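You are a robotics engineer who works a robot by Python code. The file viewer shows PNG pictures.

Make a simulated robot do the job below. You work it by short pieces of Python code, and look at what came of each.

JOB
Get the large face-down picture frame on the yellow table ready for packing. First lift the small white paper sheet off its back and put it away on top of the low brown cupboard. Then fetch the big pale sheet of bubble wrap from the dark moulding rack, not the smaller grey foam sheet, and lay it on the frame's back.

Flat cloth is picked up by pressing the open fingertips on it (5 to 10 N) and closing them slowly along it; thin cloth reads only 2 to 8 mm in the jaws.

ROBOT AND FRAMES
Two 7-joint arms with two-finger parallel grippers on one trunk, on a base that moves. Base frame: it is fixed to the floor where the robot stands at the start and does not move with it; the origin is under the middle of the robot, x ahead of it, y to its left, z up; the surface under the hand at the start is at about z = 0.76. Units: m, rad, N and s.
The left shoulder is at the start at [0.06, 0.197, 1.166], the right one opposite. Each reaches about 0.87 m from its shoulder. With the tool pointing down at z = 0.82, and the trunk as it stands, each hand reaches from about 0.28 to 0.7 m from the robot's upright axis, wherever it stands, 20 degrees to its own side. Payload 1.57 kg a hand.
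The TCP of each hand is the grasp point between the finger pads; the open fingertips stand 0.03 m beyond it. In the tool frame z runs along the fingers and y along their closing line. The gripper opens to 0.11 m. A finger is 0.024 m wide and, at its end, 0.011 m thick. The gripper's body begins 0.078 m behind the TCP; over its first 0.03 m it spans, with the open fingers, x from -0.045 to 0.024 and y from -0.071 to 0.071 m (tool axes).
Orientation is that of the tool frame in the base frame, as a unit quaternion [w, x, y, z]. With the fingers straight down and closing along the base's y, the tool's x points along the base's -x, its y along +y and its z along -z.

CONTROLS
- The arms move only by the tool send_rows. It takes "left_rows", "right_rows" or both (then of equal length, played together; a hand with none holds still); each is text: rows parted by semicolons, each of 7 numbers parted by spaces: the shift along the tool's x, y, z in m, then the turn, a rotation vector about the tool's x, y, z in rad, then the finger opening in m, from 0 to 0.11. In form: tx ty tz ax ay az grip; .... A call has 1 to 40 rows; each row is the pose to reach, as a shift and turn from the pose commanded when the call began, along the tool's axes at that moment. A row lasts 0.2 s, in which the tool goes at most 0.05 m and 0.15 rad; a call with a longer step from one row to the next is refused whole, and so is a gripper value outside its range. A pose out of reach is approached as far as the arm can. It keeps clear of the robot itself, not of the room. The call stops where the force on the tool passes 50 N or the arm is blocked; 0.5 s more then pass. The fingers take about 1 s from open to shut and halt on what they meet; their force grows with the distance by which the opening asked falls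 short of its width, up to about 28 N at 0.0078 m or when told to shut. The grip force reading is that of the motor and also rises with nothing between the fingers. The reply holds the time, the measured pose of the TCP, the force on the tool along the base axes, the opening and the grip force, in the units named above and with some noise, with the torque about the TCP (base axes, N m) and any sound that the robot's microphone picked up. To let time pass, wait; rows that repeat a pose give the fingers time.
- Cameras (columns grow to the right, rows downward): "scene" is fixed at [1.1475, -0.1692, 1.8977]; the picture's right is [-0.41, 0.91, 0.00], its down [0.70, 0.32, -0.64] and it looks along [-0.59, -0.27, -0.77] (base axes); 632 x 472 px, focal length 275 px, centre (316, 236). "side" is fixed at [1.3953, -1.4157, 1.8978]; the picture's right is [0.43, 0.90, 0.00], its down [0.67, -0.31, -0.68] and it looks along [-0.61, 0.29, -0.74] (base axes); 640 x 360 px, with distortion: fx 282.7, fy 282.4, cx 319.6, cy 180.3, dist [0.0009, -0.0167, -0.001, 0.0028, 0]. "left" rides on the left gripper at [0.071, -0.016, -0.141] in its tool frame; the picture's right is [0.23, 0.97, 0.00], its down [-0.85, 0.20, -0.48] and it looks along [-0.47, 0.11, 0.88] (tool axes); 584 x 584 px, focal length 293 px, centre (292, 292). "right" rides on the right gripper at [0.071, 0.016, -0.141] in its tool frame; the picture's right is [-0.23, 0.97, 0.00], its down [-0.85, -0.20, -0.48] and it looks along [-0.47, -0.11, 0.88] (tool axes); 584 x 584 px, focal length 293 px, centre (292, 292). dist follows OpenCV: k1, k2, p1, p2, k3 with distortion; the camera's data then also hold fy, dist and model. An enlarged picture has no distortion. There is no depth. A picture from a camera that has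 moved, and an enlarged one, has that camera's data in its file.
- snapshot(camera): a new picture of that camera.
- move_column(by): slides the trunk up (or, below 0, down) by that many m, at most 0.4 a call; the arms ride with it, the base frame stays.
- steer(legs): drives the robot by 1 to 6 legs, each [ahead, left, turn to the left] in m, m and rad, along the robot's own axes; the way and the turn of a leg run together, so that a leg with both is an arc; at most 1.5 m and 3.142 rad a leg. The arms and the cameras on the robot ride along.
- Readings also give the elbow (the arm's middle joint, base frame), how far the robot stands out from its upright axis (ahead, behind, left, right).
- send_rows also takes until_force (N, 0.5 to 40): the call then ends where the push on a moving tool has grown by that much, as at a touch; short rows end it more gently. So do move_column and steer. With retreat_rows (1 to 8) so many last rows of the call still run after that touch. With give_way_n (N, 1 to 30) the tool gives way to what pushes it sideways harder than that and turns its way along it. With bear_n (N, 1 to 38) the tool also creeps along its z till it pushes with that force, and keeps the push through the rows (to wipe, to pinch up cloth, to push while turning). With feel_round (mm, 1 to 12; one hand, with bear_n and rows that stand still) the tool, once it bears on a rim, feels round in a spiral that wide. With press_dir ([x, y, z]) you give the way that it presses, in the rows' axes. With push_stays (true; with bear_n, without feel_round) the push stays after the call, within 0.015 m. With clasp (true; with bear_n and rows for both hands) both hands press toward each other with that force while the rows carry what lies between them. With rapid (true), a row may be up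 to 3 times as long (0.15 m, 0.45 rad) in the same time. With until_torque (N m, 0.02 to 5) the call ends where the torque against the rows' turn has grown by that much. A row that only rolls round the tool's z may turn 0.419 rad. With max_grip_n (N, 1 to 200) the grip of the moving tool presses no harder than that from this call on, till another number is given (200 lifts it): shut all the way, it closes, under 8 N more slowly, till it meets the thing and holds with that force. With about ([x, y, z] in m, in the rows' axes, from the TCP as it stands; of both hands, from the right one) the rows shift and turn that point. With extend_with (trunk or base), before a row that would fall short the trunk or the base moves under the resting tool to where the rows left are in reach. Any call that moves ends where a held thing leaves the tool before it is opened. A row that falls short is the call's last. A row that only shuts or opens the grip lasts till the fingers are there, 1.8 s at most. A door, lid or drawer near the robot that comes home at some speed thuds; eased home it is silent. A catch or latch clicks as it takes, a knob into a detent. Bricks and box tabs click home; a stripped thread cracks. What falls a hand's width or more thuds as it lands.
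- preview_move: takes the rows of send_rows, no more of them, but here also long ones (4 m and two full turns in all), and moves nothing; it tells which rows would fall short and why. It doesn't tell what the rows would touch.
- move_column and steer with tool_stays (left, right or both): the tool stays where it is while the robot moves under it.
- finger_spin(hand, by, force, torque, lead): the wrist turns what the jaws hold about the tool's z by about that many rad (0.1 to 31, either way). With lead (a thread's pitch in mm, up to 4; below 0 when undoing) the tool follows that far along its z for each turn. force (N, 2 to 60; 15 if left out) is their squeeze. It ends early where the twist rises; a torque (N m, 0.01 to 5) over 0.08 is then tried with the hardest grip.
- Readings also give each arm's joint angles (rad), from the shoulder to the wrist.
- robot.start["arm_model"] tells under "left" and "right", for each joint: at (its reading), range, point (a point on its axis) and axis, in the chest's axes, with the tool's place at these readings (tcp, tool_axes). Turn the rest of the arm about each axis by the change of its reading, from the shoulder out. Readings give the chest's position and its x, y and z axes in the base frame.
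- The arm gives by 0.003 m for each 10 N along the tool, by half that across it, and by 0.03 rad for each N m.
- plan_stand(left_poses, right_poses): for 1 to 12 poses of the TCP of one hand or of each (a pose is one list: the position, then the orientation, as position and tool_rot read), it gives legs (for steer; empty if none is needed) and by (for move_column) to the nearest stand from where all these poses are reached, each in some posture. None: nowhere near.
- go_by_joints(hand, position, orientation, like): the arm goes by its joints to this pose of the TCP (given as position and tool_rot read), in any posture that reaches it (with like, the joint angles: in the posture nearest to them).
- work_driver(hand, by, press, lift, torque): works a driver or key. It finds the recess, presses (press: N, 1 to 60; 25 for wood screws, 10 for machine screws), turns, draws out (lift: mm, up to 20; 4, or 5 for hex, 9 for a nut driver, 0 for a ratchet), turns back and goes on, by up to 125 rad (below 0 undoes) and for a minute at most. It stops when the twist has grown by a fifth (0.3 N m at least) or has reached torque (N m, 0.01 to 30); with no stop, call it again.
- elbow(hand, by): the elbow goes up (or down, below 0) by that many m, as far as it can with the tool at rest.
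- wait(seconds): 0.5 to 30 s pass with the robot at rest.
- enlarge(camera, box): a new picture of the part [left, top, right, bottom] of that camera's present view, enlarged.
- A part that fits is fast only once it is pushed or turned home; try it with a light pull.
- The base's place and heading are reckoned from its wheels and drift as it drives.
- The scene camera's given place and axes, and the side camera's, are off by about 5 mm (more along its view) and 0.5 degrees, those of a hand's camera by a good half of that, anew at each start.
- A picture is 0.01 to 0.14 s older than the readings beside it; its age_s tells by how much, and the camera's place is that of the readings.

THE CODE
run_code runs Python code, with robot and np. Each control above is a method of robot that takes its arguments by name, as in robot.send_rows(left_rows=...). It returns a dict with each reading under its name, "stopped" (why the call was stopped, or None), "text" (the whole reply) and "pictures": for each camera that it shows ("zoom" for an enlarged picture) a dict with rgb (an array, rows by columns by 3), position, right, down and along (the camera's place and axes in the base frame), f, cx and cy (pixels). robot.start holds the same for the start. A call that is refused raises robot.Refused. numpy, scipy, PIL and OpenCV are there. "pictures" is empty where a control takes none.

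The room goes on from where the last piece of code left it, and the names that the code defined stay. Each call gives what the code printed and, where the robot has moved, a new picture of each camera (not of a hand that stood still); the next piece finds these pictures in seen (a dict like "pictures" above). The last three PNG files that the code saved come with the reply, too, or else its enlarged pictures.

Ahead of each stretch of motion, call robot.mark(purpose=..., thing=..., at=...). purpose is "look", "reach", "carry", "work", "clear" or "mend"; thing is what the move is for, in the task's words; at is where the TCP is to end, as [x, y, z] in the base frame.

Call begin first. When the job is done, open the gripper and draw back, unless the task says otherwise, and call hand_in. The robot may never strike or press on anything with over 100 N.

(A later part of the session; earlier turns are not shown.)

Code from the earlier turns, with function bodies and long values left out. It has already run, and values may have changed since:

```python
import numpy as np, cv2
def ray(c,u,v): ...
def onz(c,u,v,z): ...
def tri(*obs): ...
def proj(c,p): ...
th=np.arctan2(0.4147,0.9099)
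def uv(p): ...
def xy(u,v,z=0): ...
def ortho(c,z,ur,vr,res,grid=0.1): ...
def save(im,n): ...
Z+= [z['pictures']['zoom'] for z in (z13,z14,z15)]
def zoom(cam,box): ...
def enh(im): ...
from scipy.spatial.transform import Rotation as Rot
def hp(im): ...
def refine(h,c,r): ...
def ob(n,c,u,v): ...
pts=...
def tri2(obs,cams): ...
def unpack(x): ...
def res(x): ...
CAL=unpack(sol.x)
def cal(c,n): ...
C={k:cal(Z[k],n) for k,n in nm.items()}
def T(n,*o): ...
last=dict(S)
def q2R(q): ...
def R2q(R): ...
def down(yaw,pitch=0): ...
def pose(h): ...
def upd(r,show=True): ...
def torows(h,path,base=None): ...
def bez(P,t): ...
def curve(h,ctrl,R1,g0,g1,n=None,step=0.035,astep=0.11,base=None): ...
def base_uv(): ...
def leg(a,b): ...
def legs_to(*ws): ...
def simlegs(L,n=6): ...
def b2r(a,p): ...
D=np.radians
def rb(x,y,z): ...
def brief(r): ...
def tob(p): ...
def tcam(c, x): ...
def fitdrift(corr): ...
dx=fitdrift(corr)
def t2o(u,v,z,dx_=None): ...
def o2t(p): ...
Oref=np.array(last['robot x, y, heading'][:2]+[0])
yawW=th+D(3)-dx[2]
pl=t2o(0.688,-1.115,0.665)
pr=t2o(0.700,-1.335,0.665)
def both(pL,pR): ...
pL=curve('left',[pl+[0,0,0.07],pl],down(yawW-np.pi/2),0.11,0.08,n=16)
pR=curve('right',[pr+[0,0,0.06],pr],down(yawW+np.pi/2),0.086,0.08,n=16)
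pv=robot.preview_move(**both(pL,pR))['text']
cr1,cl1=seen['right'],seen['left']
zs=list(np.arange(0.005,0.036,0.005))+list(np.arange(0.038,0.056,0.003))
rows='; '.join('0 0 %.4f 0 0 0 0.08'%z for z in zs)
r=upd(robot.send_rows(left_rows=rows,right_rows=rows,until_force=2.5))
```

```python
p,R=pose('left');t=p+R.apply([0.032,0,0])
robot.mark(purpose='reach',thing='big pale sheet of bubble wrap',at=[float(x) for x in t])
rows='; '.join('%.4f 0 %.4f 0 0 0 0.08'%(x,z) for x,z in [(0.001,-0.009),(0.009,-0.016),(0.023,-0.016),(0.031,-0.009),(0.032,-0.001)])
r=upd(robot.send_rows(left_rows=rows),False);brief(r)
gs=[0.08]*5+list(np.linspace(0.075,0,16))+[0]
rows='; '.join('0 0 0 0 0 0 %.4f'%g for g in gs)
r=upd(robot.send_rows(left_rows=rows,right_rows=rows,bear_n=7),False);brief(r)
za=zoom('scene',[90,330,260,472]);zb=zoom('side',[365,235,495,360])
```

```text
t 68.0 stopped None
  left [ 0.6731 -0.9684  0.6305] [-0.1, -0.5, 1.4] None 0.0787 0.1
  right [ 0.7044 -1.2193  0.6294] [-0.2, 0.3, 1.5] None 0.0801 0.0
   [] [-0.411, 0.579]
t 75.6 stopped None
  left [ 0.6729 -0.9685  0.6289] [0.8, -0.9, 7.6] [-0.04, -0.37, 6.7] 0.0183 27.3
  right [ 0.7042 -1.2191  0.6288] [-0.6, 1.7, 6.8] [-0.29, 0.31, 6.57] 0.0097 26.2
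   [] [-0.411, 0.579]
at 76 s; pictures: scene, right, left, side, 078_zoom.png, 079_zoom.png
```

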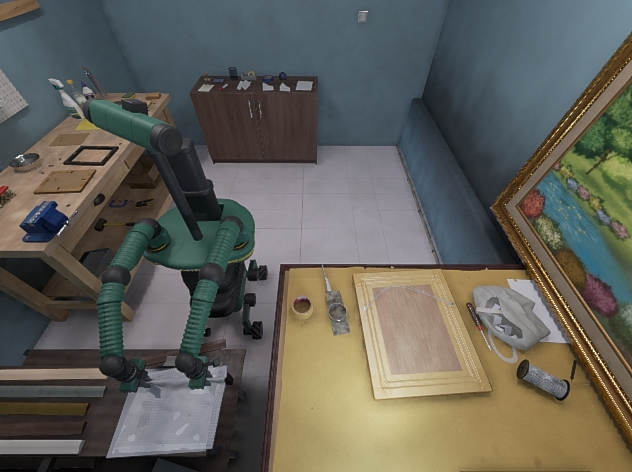

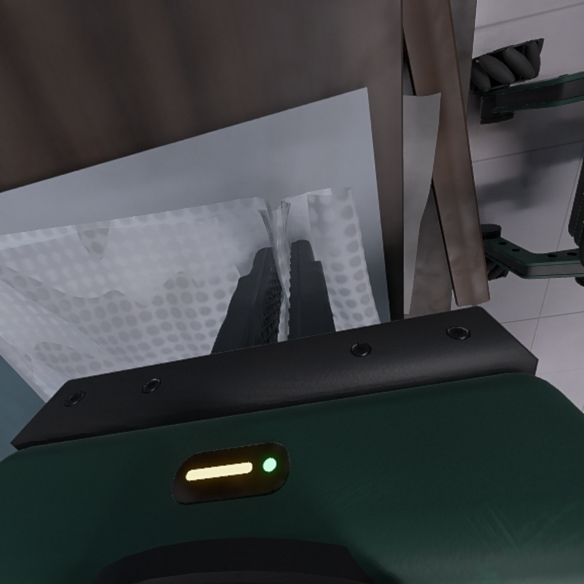

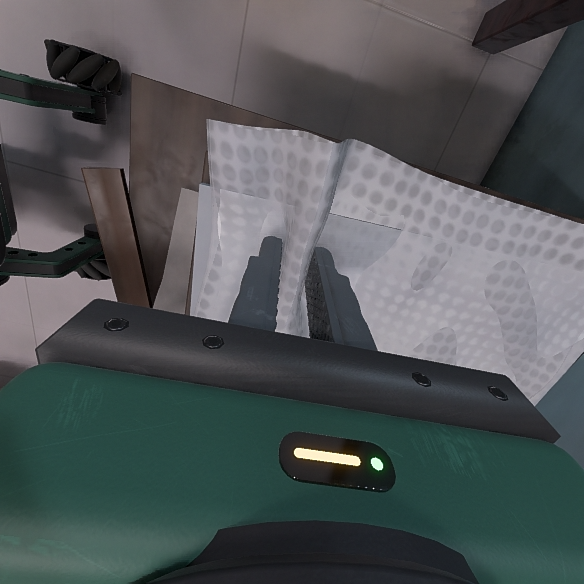

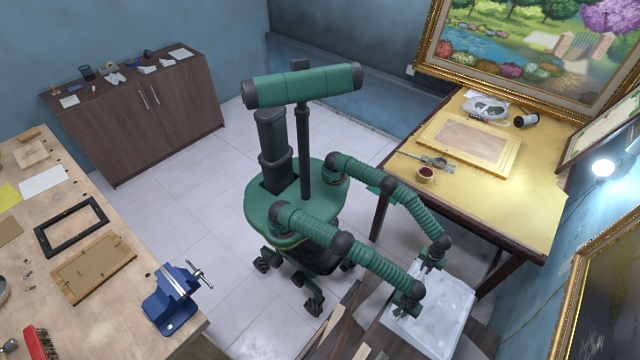

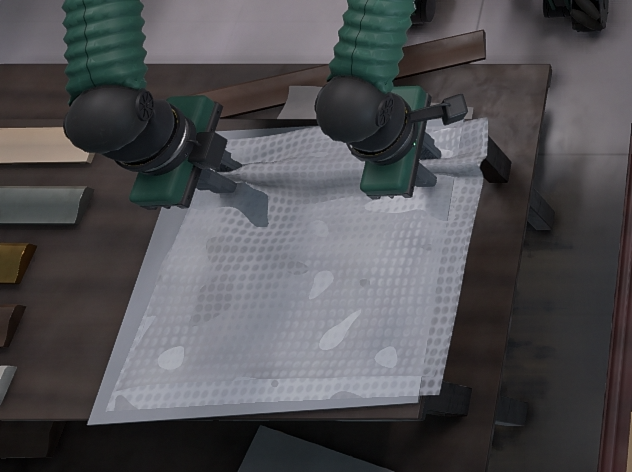

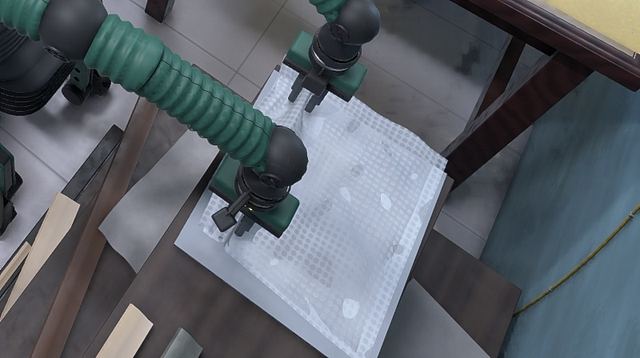

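```python
robot.mark(purpose='carry',thing='big pale sheet of bubble wrap',at=[float(x) for x in t2o(0.45,-0.36,0.82)])
H=last['robot x, y, heading'][2];F=np.array([np.cos(H),np.sin(H),0]);UP=np.array([0,0,1.])
def shift_both(ctrl,n,g=(0,0)):
    return both(*[curve(h,[pose(h)[0]+c for c in ctrl],None,g[0],g[1],n=n) for h in('left','right')])
rw=shift_both([0.07*UP,0.14*UP-0.06*F],9)
print(robot.preview_move(**rw)['text'])
r=upd(robot.send_rows(**rw),False);brief(r)
za=zoom('scene',[80,320,260,472]);zb=zoom('side',[365,225,495,350])
```

```text
every row is in reach
t 78.0 stopped None
  left [ 0.6137 -0.9769  0.7626] [1.1, -0.5, 0.1] None 0.0181 26.7
  right [ 0.6447 -1.2267  0.7635] [-0.4, 0.8, -0.7] None 0.0099 25.8
   [] [-0.411, 0.579]
at 78 s; pictures: scene, right, left, side, 083_zoom.png, 084_zoom.png
```

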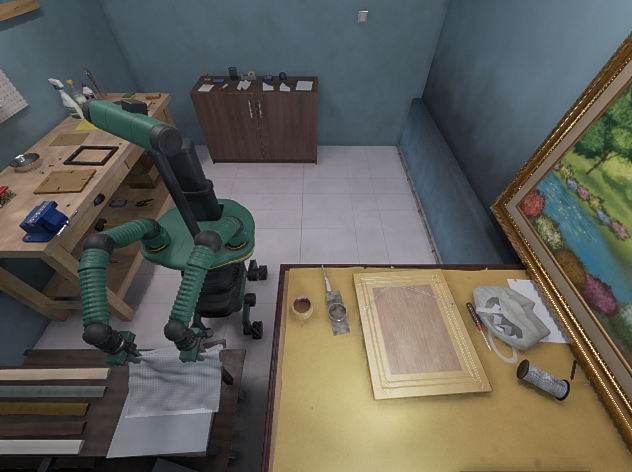

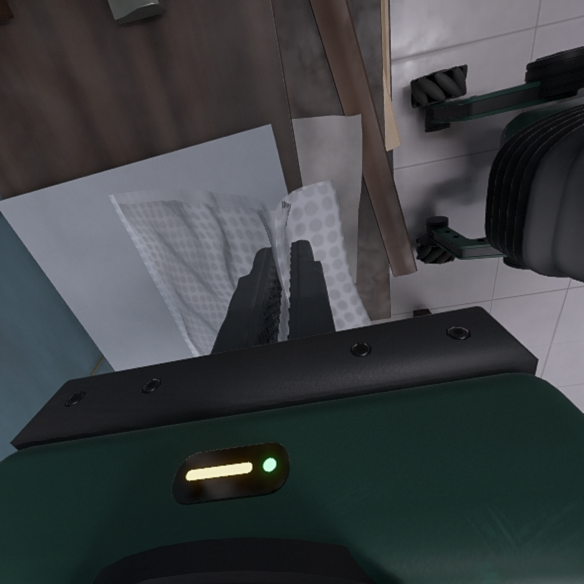

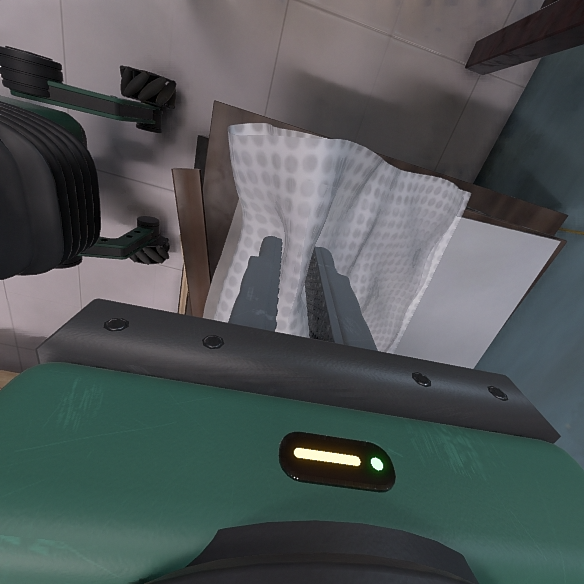

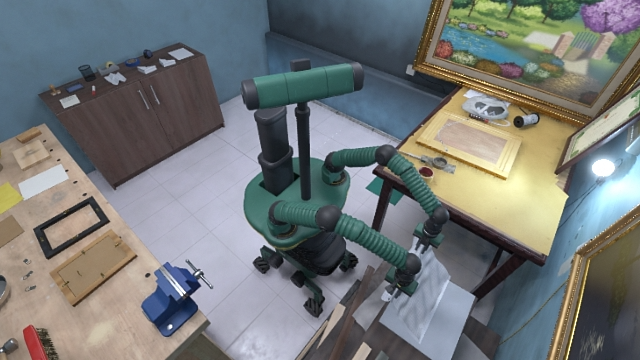

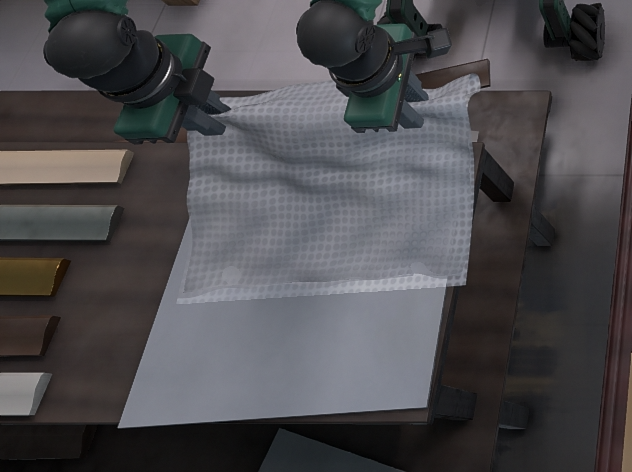

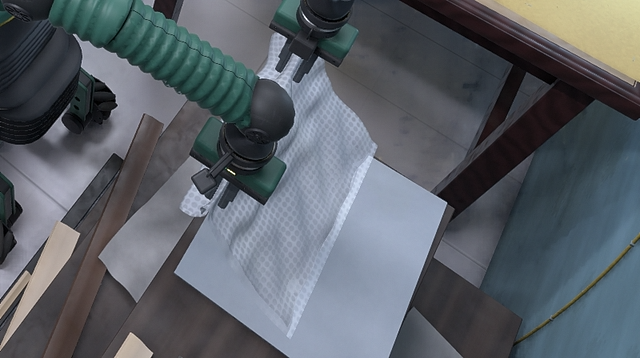

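```python
r=upd(robot.move_column(by=0.34),False);brief(r)
za=zoom('scene',[20,260,240,420]);zb=zoom('side',[360,190,520,340])
```

```text
t 82.8 stopped None
  left [ 0.6135 -0.9765  1.1018] [0.2, 0.1, 0.0] None 0.0181 27.0
  right [ 0.6456 -1.2266  1.1029] [-0.1, -1.0, -0.1] None 0.0099 25.3
   [] [-0.751, 0.239]
at 83 s; pictures: scene, right, left, side, 087_zoom.png, 088_zoom.png
```

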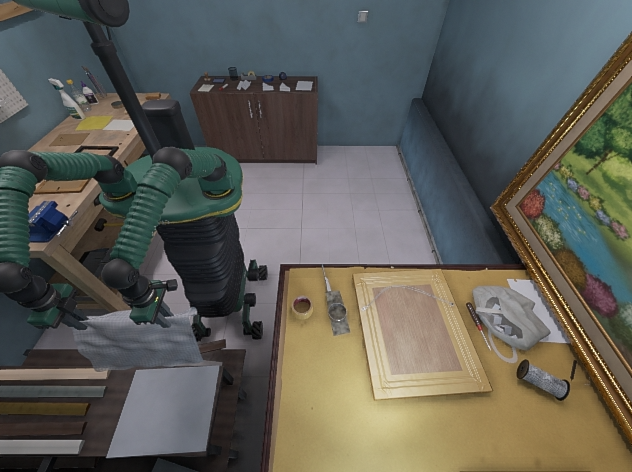

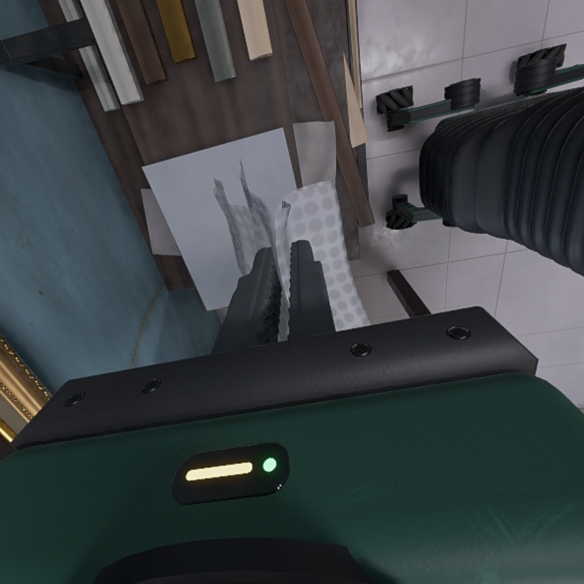

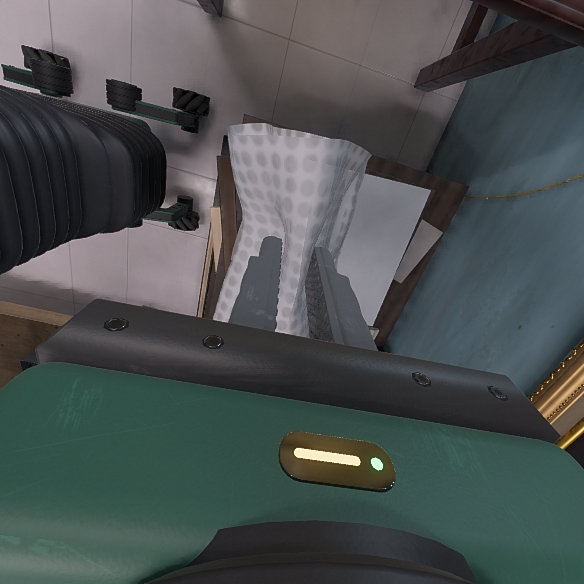

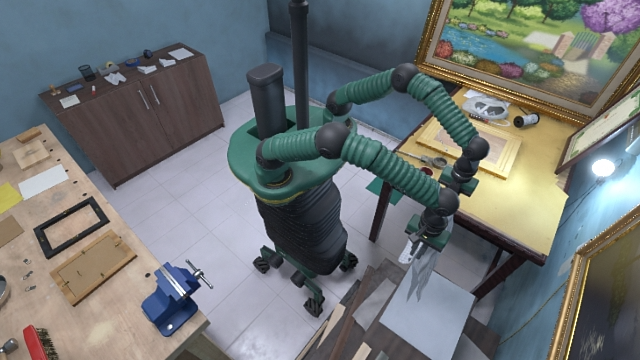

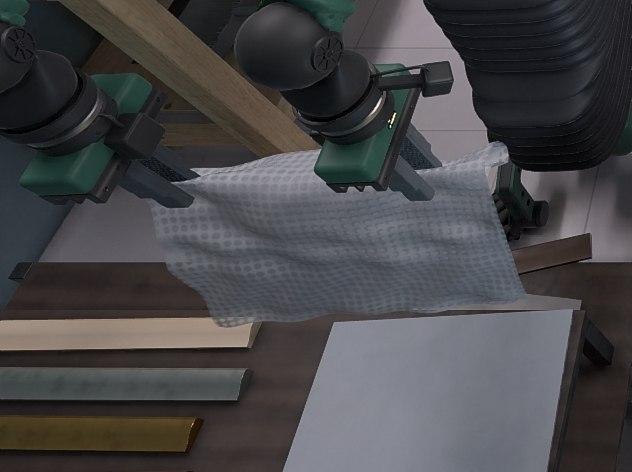

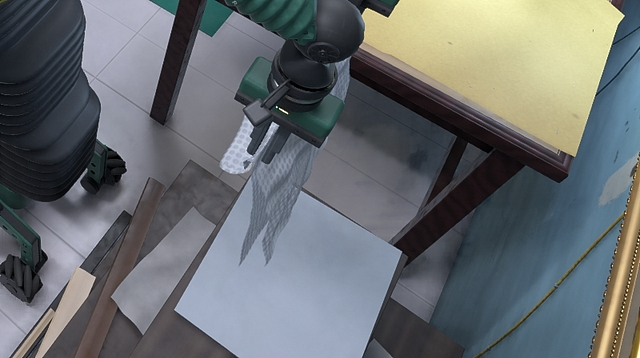

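```python
ca_,cb_=cal(za,'scene'),cal(zb,'side')
T('bottom corner',(ca_,220,326),(cb_,266,266))
T('bottom corner',(ca_,220,326),(tcam(seen['right'],dx),214,178))
print('true base',o2t(rb(0,0,0)),base_uv()[2]+dx[2])
print('board corners now',uv(onz(ca_,333,323,0.5896)),o2t(onz(seen['right'],282,128,0.5896)),o2t(onz(seen['right'],143,166,0.5896)))
FC=[uv(onz(C[1],*p,0.787)) for p in[(104,58),(382,43),(545,428),(173,455)]];print(np.array(FC),np.mean(FC,0))
for z in(0.5,0.55,0.6,0.65): print('bulge',z,tob(onz(seen['left'],150,165,z)))
```

```text
bottom corner [ 0.7195 -1.3755  0.8781] 0.0011
bottom corner [ 0.7228 -1.3731  0.8844] 0.0035
true base [ 0.035  -1.2439  0.    ] 0.05274381885711353
board corners now [ 0.6413 -1.416   0.5896] [ 0.6462 -1.4174  0.5896] [ 0.941  -1.4008  0.5896]
[[ 0.2606 -0.4555  0.787 ]
 [ 0.2302 -0.0266  0.787 ]
 [ 0.7539  0.0068  0.787 ]
 [ 0.7826 -0.4218  0.787 ]] [ 0.5068 -0.2243  0.787 ]
bulge 0.5 [0.2724 0.0575 0.5   ]
bulge 0.55 [0.2933 0.067  0.55  ]
bulge 0.6 [0.3141 0.0764 0.6   ]
bulge 0.65 [0.335  0.0858 0.65  ]
at 83 s; pictures: none, as the robot has not moved
```

```python
for px in[(100,108),(90,88),(84,50),(88,10)]:
    print(px,[tob(t2o(*uv(onz(cb_,*px,z)))).round(3).tolist() for z in(0.4,0.5,0.6,0.7,0.8,0.9)])
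zc=cal(zoom('side',[240,170,400,320]),'side')
im=zc['rgb'].copy()
for x in(0.15,0.2,0.25):
    for z in np.arange(0.2,1.01,0.1):
        a_,b_=[proj(zc,xy(*o2t(rb(x,y,z)))).astype(int) for y in(-0.08,0.08)]
        cv2.line(im,tuple(a_.tolist()),tuple(b_.tolist()),{0.15:(255,0,0),0.2:(0,255,0),0.25:(255,255,0)}[x],1)
        if x==0.25: cv2.putText(im,'%.1f'%z,tuple(b_.tolist()),0,0.35,(255,255,0),1)
save(cv2.resize(im,None,fx=2,fy=2),'b.png')
```

```text
(100, 108) [[0.202, 0.172, 0.4], [0.229, 0.116, 0.5], [0.256, 0.061, 0.6], [0.284, 0.005, 0.7], [0.311, -0.051, 0.8], [0.338, -0.106, 0.9]]
(90, 88) [[0.147, 0.206, 0.4], [0.178, 0.148, 0.5], [0.209, 0.09, 0.6], [0.24, 0.032, 0.7], [0.271, -0.025, 0.8], [0.302, -0.083, 0.9]]
(84, 50) [[0.064, 0.298, 0.4], [0.101, 0.234, 0.5], [0.137, 0.17, 0.6], [0.174, 0.106, 0.7], [0.21, 0.042, 0.8], [0.247, -0.022, 0.9]]
(88, 10) [[-0.008, 0.423, 0.4], [0.034, 0.351, 0.5], [0.075, 0.279, 0.6], [0.116, 0.206, 0.7], [0.158, 0.134, 0.8], [0.199, 0.061, 0.9]]
at 83 s; pictures: b.png
```

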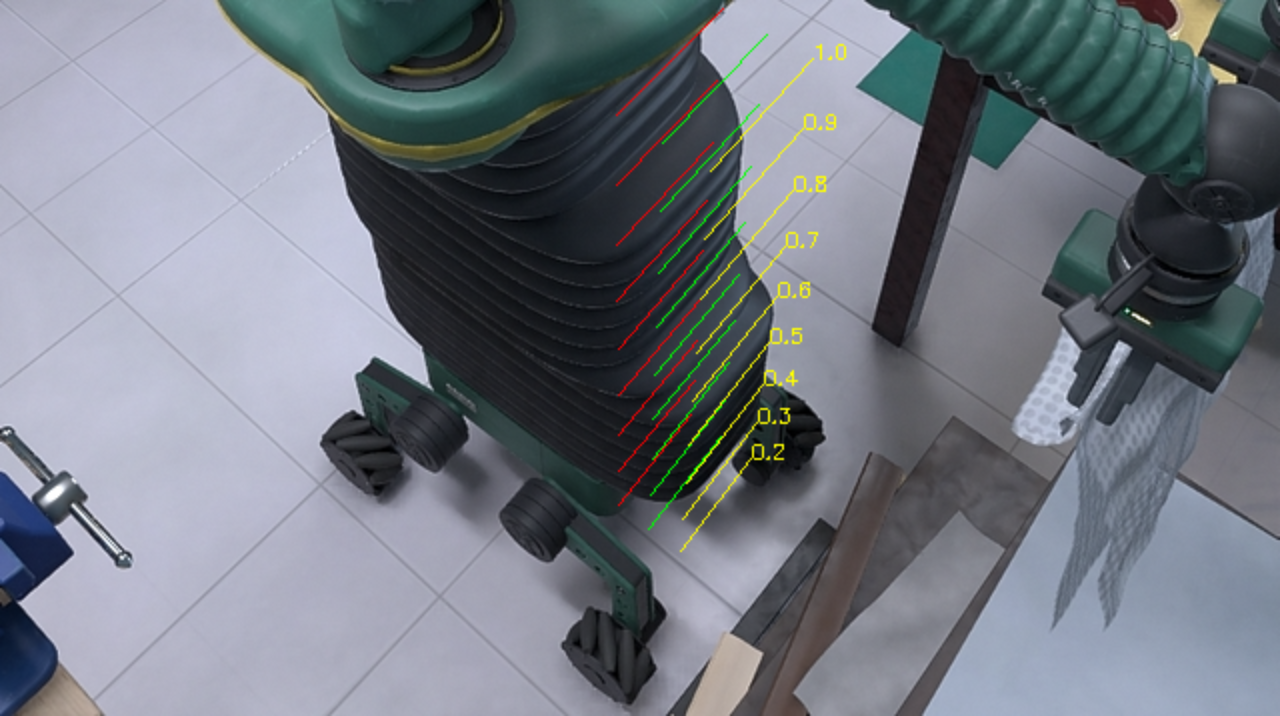

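```python
a0=np.array([0.035,-1.2439,0.0527]);W=[a0,np.array([-0.16,-1.08,0.0527]),np.array([-0.16,-0.39,0.06]),np.array([-0.075,-0.275,0.06])]
L=[leg(a,b) for a,b in zip(W[:-1],W[1:])];print(L)
r=upd(robot.steer(legs=L),False);brief(r)
print('true base',o2t(rb(0,0,0)),base_uv()[2]+dx[2])
```

```text
[[-0.1860957444892012, 0.17394419761236626, 0.0], [0.038861012670617215, 0.6889063332417533, 0.007300000000000001], [0.09174290663962849, 0.10969612154179569, 0.0]]
t 89.9 stopped None
  left [ 0.4298 -0.0132  1.104 ] [0.5, 0.1, 0.2] None 0.0181 26.1
  right [ 0.465  -0.2629  1.1046] [-0.6, -0.4, -1.0] None 0.0099 25.6
   [] [-0.75, 0.24]
true base [-0.0779 -0.2788  0.    ] 0.06174381885711354
at 90 s; pictures: scene, right, left, side
```

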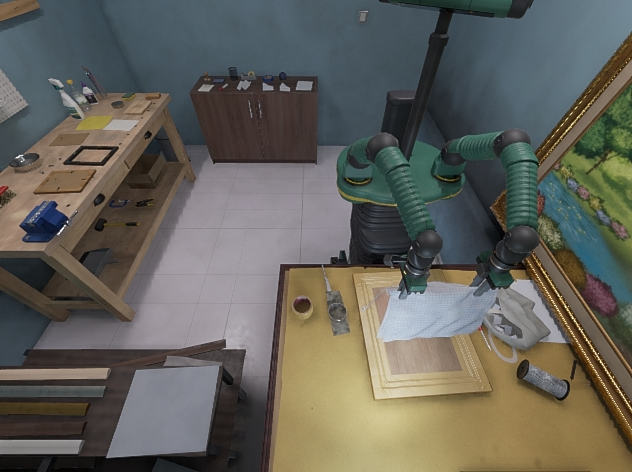

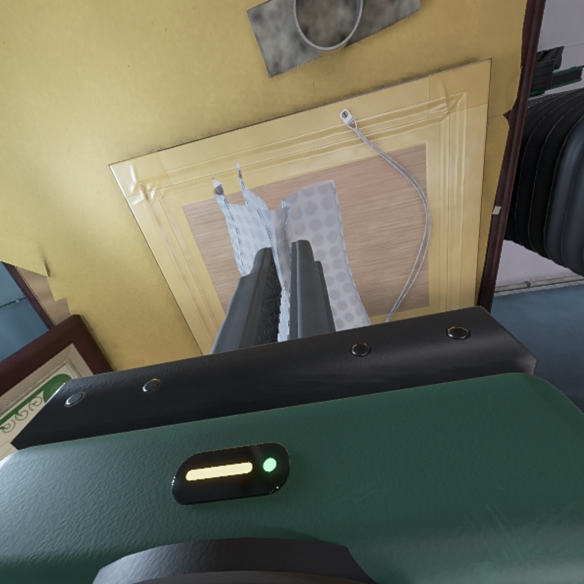

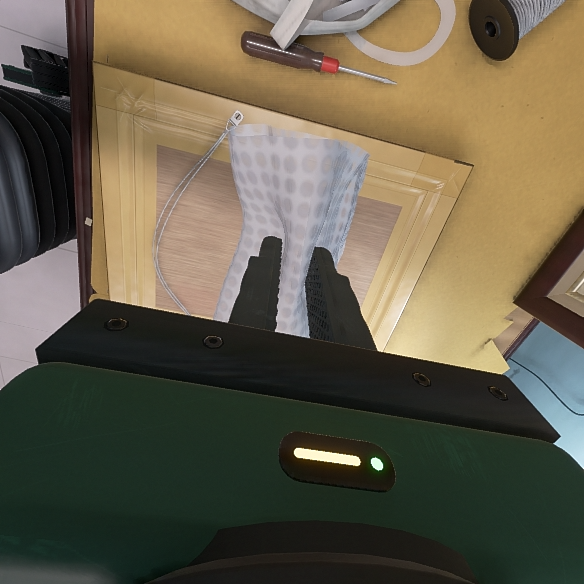

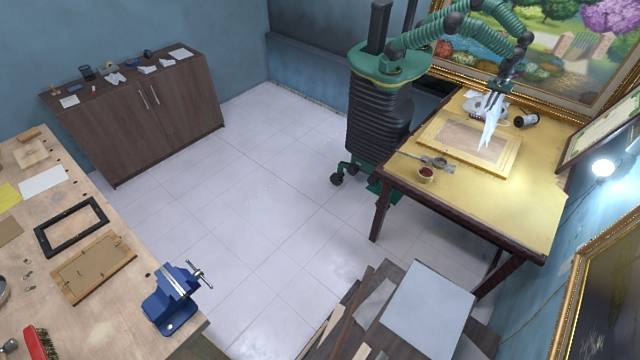

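```python
cr,cl=seen['right'],seen['left']
corr=[(xy(*FC[0]),[(cr,491,58)]),(xy(*FC[3]),[(cr,108,164)]),(xy(*FC[1]),[(cl,93,62)]),(xy(*FC[2]),[(cl,473,165)]),
(tri2(pts['screw1'],CAL),[(cr,345,115)]),(tri2(pts['screw2'],CAL),[(cl,237,118)]),(tri2(pts['in1'],CAL),[(cr,426,143)]),(tri2(pts['in2'],CAL),[(cl,157,144)])]
dx=fitdrift(corr);Oref=np.array(last['robot x, y, heading'][:2]+[0])
print('true base',o2t(rb(0,0,0)),base_uv()[2]+dx[2])
print('hands',o2t(last['left_position']),o2t(last['right_position']),tob(last['left_position']),tob(last['right_position']))
print('frame in robot axes',np.array([tob(t2o(*f)) for f in FC]),tob(t2o(*np.mean(FC,0))))
za=cal(zoom('scene',[350,250,530,405]),'scene');zb=cal(zoom('side',[420,70,560,185]),'side')
```

```text
drift [ 0.0707 -0.0405 -0.0708] res [-1.   2.1  1.6  1.2 -1.7  2.2 -0.4  2.5  1.5  1.4  0.   0.5 -0.4  1.8
 -0.2  2.6]
true base [-0.076  -0.2608  0.    ] 0.061532154152648164
hands [ 0.5137 -0.0951  1.104 ] [ 0.5312 -0.3466  1.1046] [0.5988 0.1292 1.104 ] [ 0.6007 -0.123   1.1046]
frame in robot axes [[ 0.324  -0.215   0.787 ]
 [ 0.32    0.2149  0.787 ]
 [ 0.8448  0.2161  0.787 ]
 [ 0.8471 -0.2134  0.787 ]] [0.584  0.0006 0.787 ]
at 91 s; pictures: 093_zoom.png, 094_zoom.png
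```

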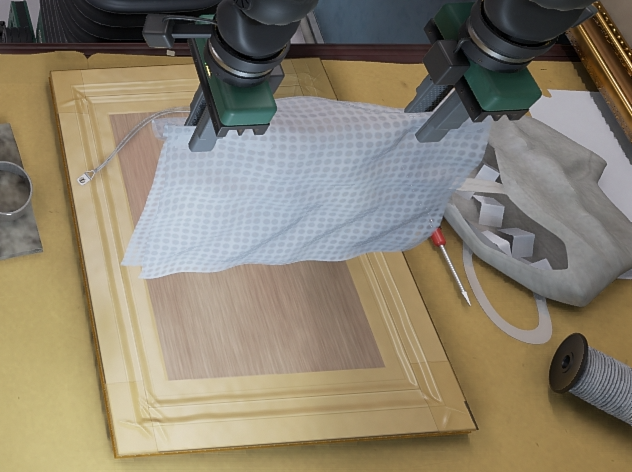

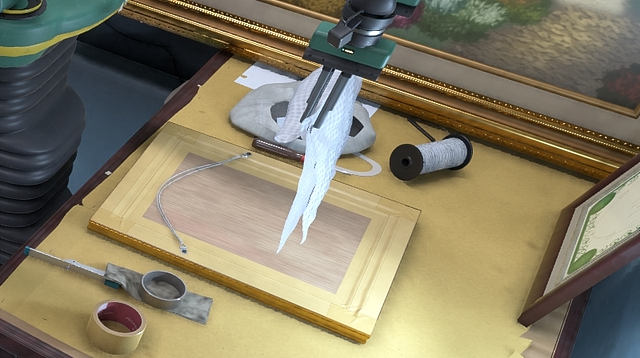

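```python
T('tip1',(za,123,264),(zb,278,254));T('tip2',(za,143,278),(zb,302,246))
q1=zoom('right',[195,150,355,310]);q2=zoom('side',[465,95,525,155]);q3=zoom('scene',[368,280,448,348])
```

```text
tip1 [ 0.5856 -0.3981  0.8489] 0.0017
tip2 [ 0.612  -0.3819  0.8729] 0.0023
at 91 s; pictures: 095_zoom.png, 096_zoom.png, 097_zoom.png
```

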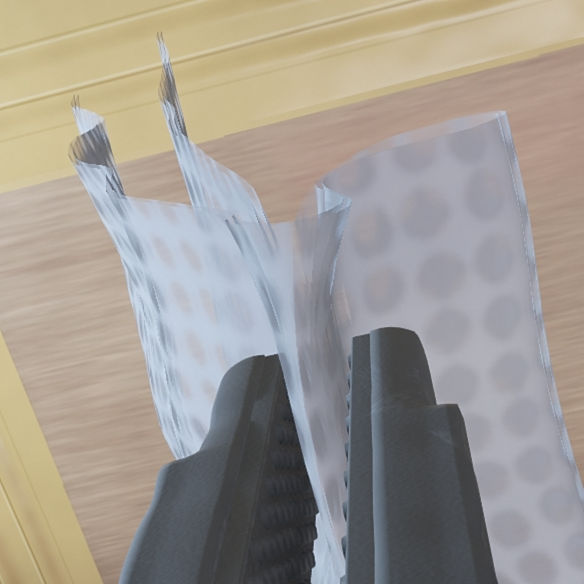

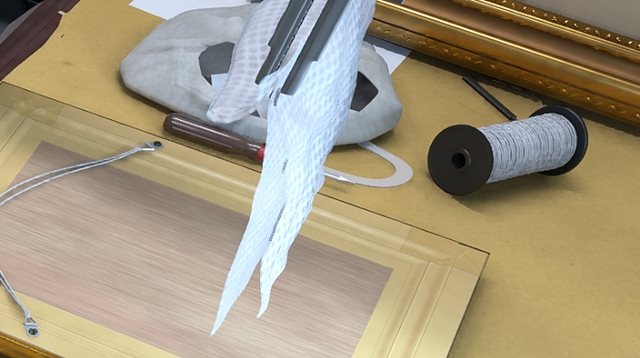

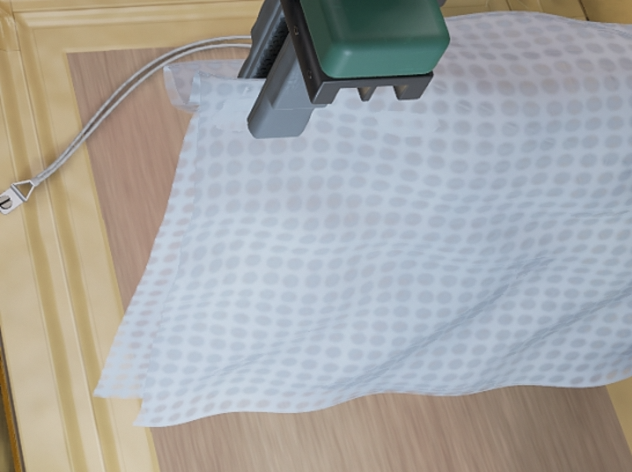

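```python
from scipy.interpolate import CubicSpline,PchipInterpolator
H=last['robot x, y, heading'][2];F=np.array([np.cos(H),np.sin(H),0]);Lf=np.array([-np.sin(H),np.cos(H),0])
key=np.array([[0,0.600,0,1.104,0],[3,0.645,-0.006,1.098,7],[7,0.705,-0.013,1.062,15],[9,0.700,-0.013,1.035,14],[13,0.648,-0.013,0.990,8],[18,0.590,-0.013,0.918,2],[22,0.557,-0.013,0.860,0],[25,0.548,-0.013,0.836,0]])
f=PchipInterpolator(key[:,0],key[:,1:])
paths=[]
for h in('left','right'):
    p0,R0=pose(h);pa=[]
    for i in range(1,26):
        x,y,z,a=f(i);pa.append((p0+(x-0.6)*F+y*Lf+(z-1.104)*UP,Rot.from_rotvec(-D(a)*Lf)*R0,0))
    paths.append(pa)
print(paths[0][6][1].apply([0,0,1])@F)
rw=both(*paths);pv=robot.preview_move(**rw)['text'];print(pv)
if 'every row' in pv:
    e=paths[1][-1][0]
    robot.mark(purpose='carry',thing='big pale sheet of bubble wrap',at=[float(e[0]),float(e[1]),0.82])
    r=upd(robot.send_rows(**rw),False);brief(r)
    za=cal(zoom('scene',[340,255,500,405]),'scene');zb=cal(zoom('side',[400,90,560,200]),'side')
```

```text
0.25788098218233557
every row is in reach
t 97.1 stopped None
  left [ 0.38   -0.0345  0.8351] [-0.3, 0.2, 0.8] None 0.0181 26.6
  right [ 0.4152 -0.2831  0.8347] [-0.8, 1.5, -0.5] None 0.0098 24.5
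   [] [-0.75, 0.24]
at 97 s; pictures: scene, right, left, side, 100_zoom.png, 101_zoom.png
```

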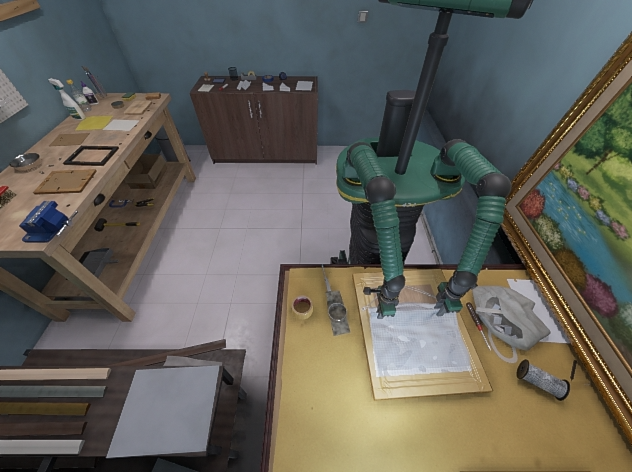

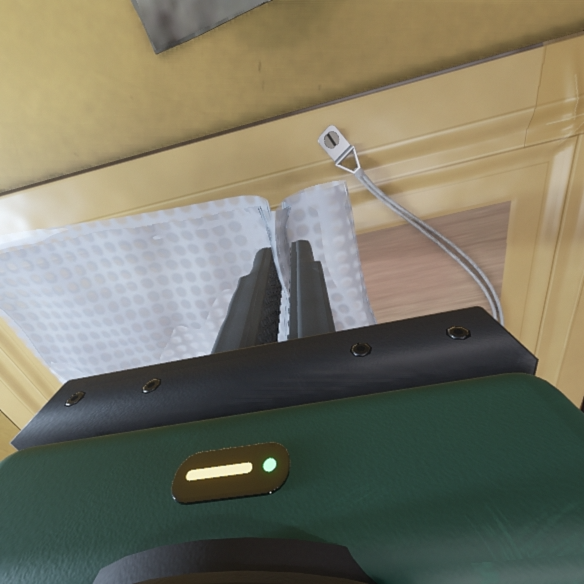

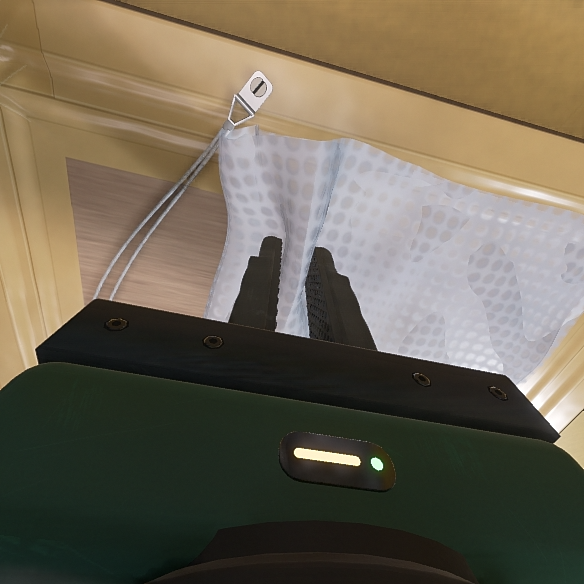

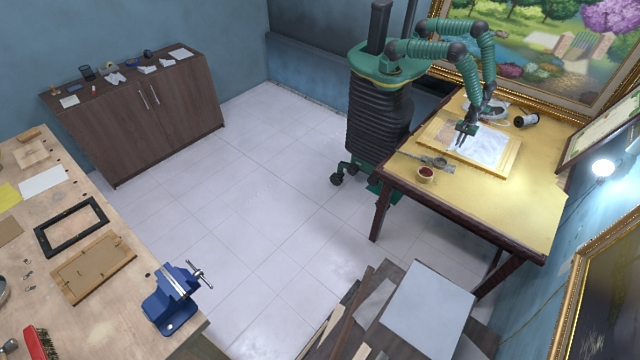

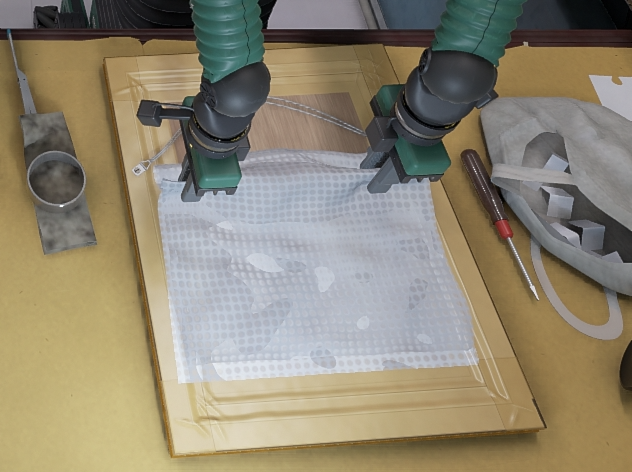

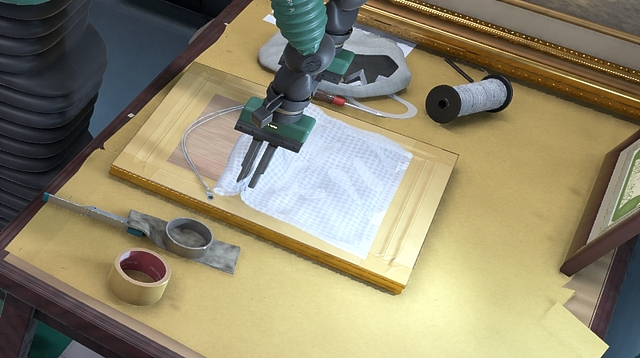

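```python
rows='; '.join('0 0 %.4f 0 0 0 0'%z for z in [0.004,0.008,0.011,0.013,0.015,0.017,0.019,0.021,0.023])
r=upd(robot.send_rows(left_rows=rows,right_rows=rows,until_force=3),False);brief(r)
e=pose('right')[0]-0.035*F
robot.mark(purpose='work',thing='big pale sheet of bubble wrap',at=[float(x) for x in e])
rw={}
for h,sg in(('left',-1),('right',1)):
    w0=last[h+'_width'];assert pose(h)[1].apply([0,sg,0])@F<-0.99
    rr=['0 0 0 0 0 0 0']*4+['0 %.4f 0 0 0 0 %.4f'%(sg*(g-w0)/2,g) for g in np.linspace(w0,0.08,13)[1:]]
    rw[h+'_rows']='; '.join(rr)
r=upd(robot.send_rows(bear_n=6,**rw),False);brief(r)
za=cal(zoom('scene',[340,255,500,405]),'scene');zb=cal(zoom('side',[400,90,560,200]),'side')
```

```text
t 99.1 stopped stopped in row 7 (right hand): the force on the tool changed by as much as was asked; the commanded pose now lies on the row's line, as far along as the tool got
  left [ 0.3787 -0.0338  0.8212] [1.3, -1.4, 1.0] None 0.0184 26.3
  right [ 0.4156 -0.2825  0.8207] [-0.7, 0.5, 1.9] None 0.0098 25.1
   ["stopped in row 7 (right hand): the force on the tool changed by as much as was asked; the commanded pose now lies on the row's line, as far along as the tool got"] [-0.75, 0.24]
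t 102.7 stopped None
  left [ 0.3496 -0.0363  0.8198] [0.6, 0.6, 6.2] None 0.0789 0.0
  right [ 0.3818 -0.2871  0.8189] [0.8, 1.8, 6.3] None 0.0794 0.0
   [] [-0.75, 0.24]
at 103 s; pictures: scene, right, left, side, 105_zoom.png, 106_zoom.png
```

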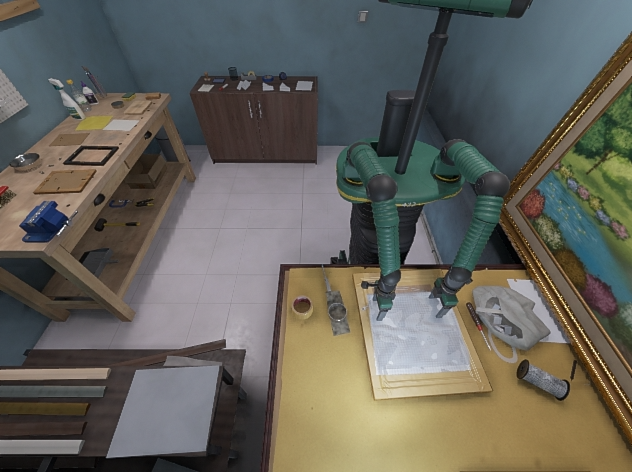

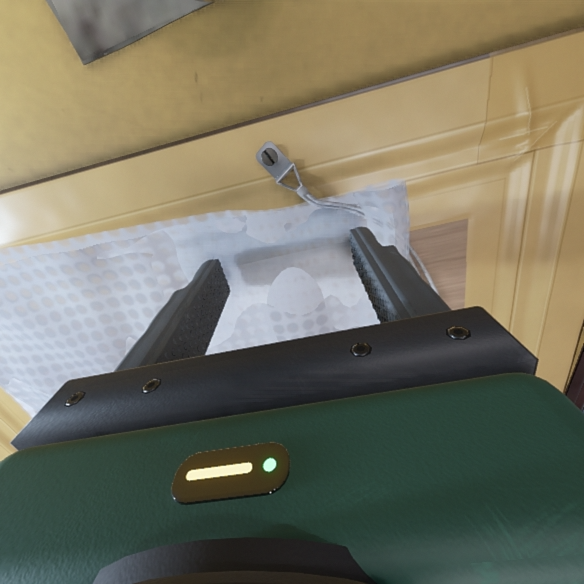

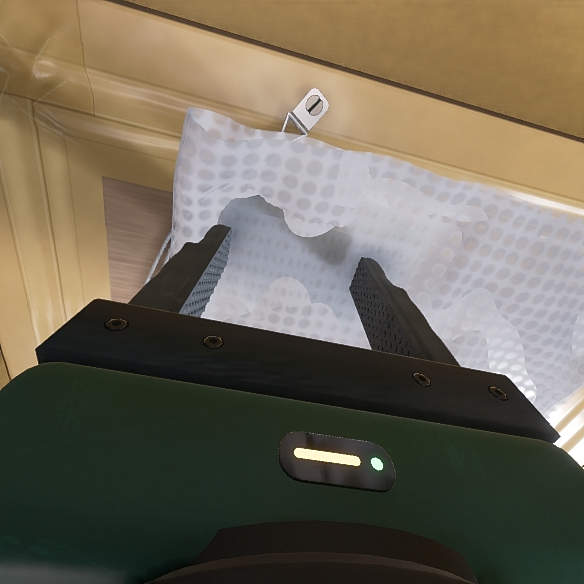

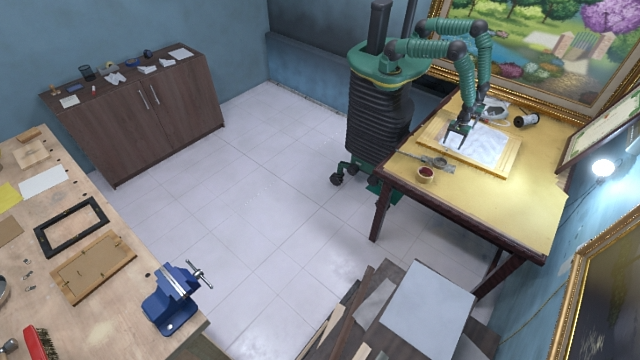

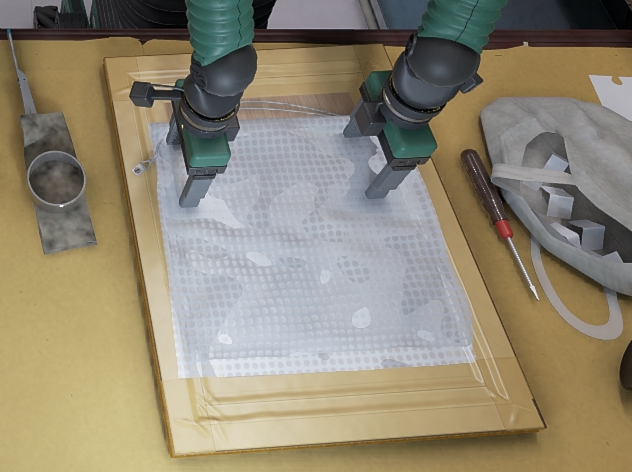

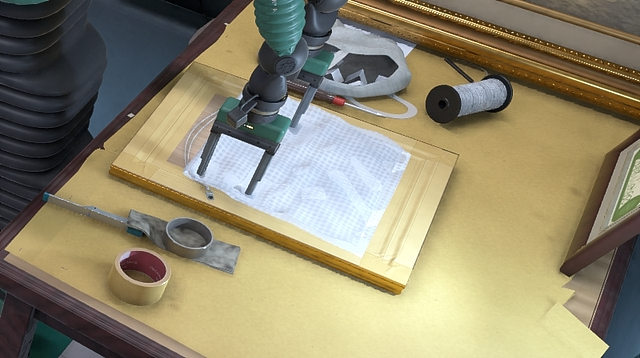

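```python
e=pose('right')[0]+0.2*UP-0.1*F
robot.mark(purpose='clear',thing='big pale sheet of bubble wrap',at=[float(x) for x in e])
paths=[]
for h in('left','right'):
    p0=pose(h)[0];pa=curve(h,[p0+0.15*UP,p0+0.2*UP-0.1*F],None,0.08,0.08,n=11)
    paths.append([(p,R,0.08 if i<2 else min(0.11,0.08+0.005*(i-1))) for i,(p,R,g) in enumerate(pa)])
r=upd(robot.send_rows(**both(*paths)),False);brief(r)
za=zoom('scene',[340,255,500,405]);zb=zoom('side',[400,90,560,200])
zc=zoom('scene',[180,50,330,170]);zd=zoom('side',[30,30,230,140])
ze=zoom('scene',[90,330,260,472]);zf=zoom('side',[330,235,520,360])
def pair(a,b,c,d): return np.vstack([np.hstack([a['rgb'],b['rgb']]),np.hstack([c['rgb'][:,:632],d['rgb'][:,:632]])])
save(pair(Z[1],za,Z[4],zb),'f1.png');save(pair(Z[3],zc,Z[6],zd),'f2.png');save(pair(Z[2],ze,Z[5],zf),'f3.png')
```

```text
t 105.4 stopped None
  left [ 0.2516 -0.0504  1.016 ] [-0.6, 0.4, 0.2] None 0.1098 0.0
  right [ 0.2804 -0.2998  1.0169] [0.1, 0.1, 0.1] None 0.1099 0.0
   [] [-0.75, 0.24]
at 105 s; pictures: scene, right, left, side, f1.png, f2.png, f3.png
```

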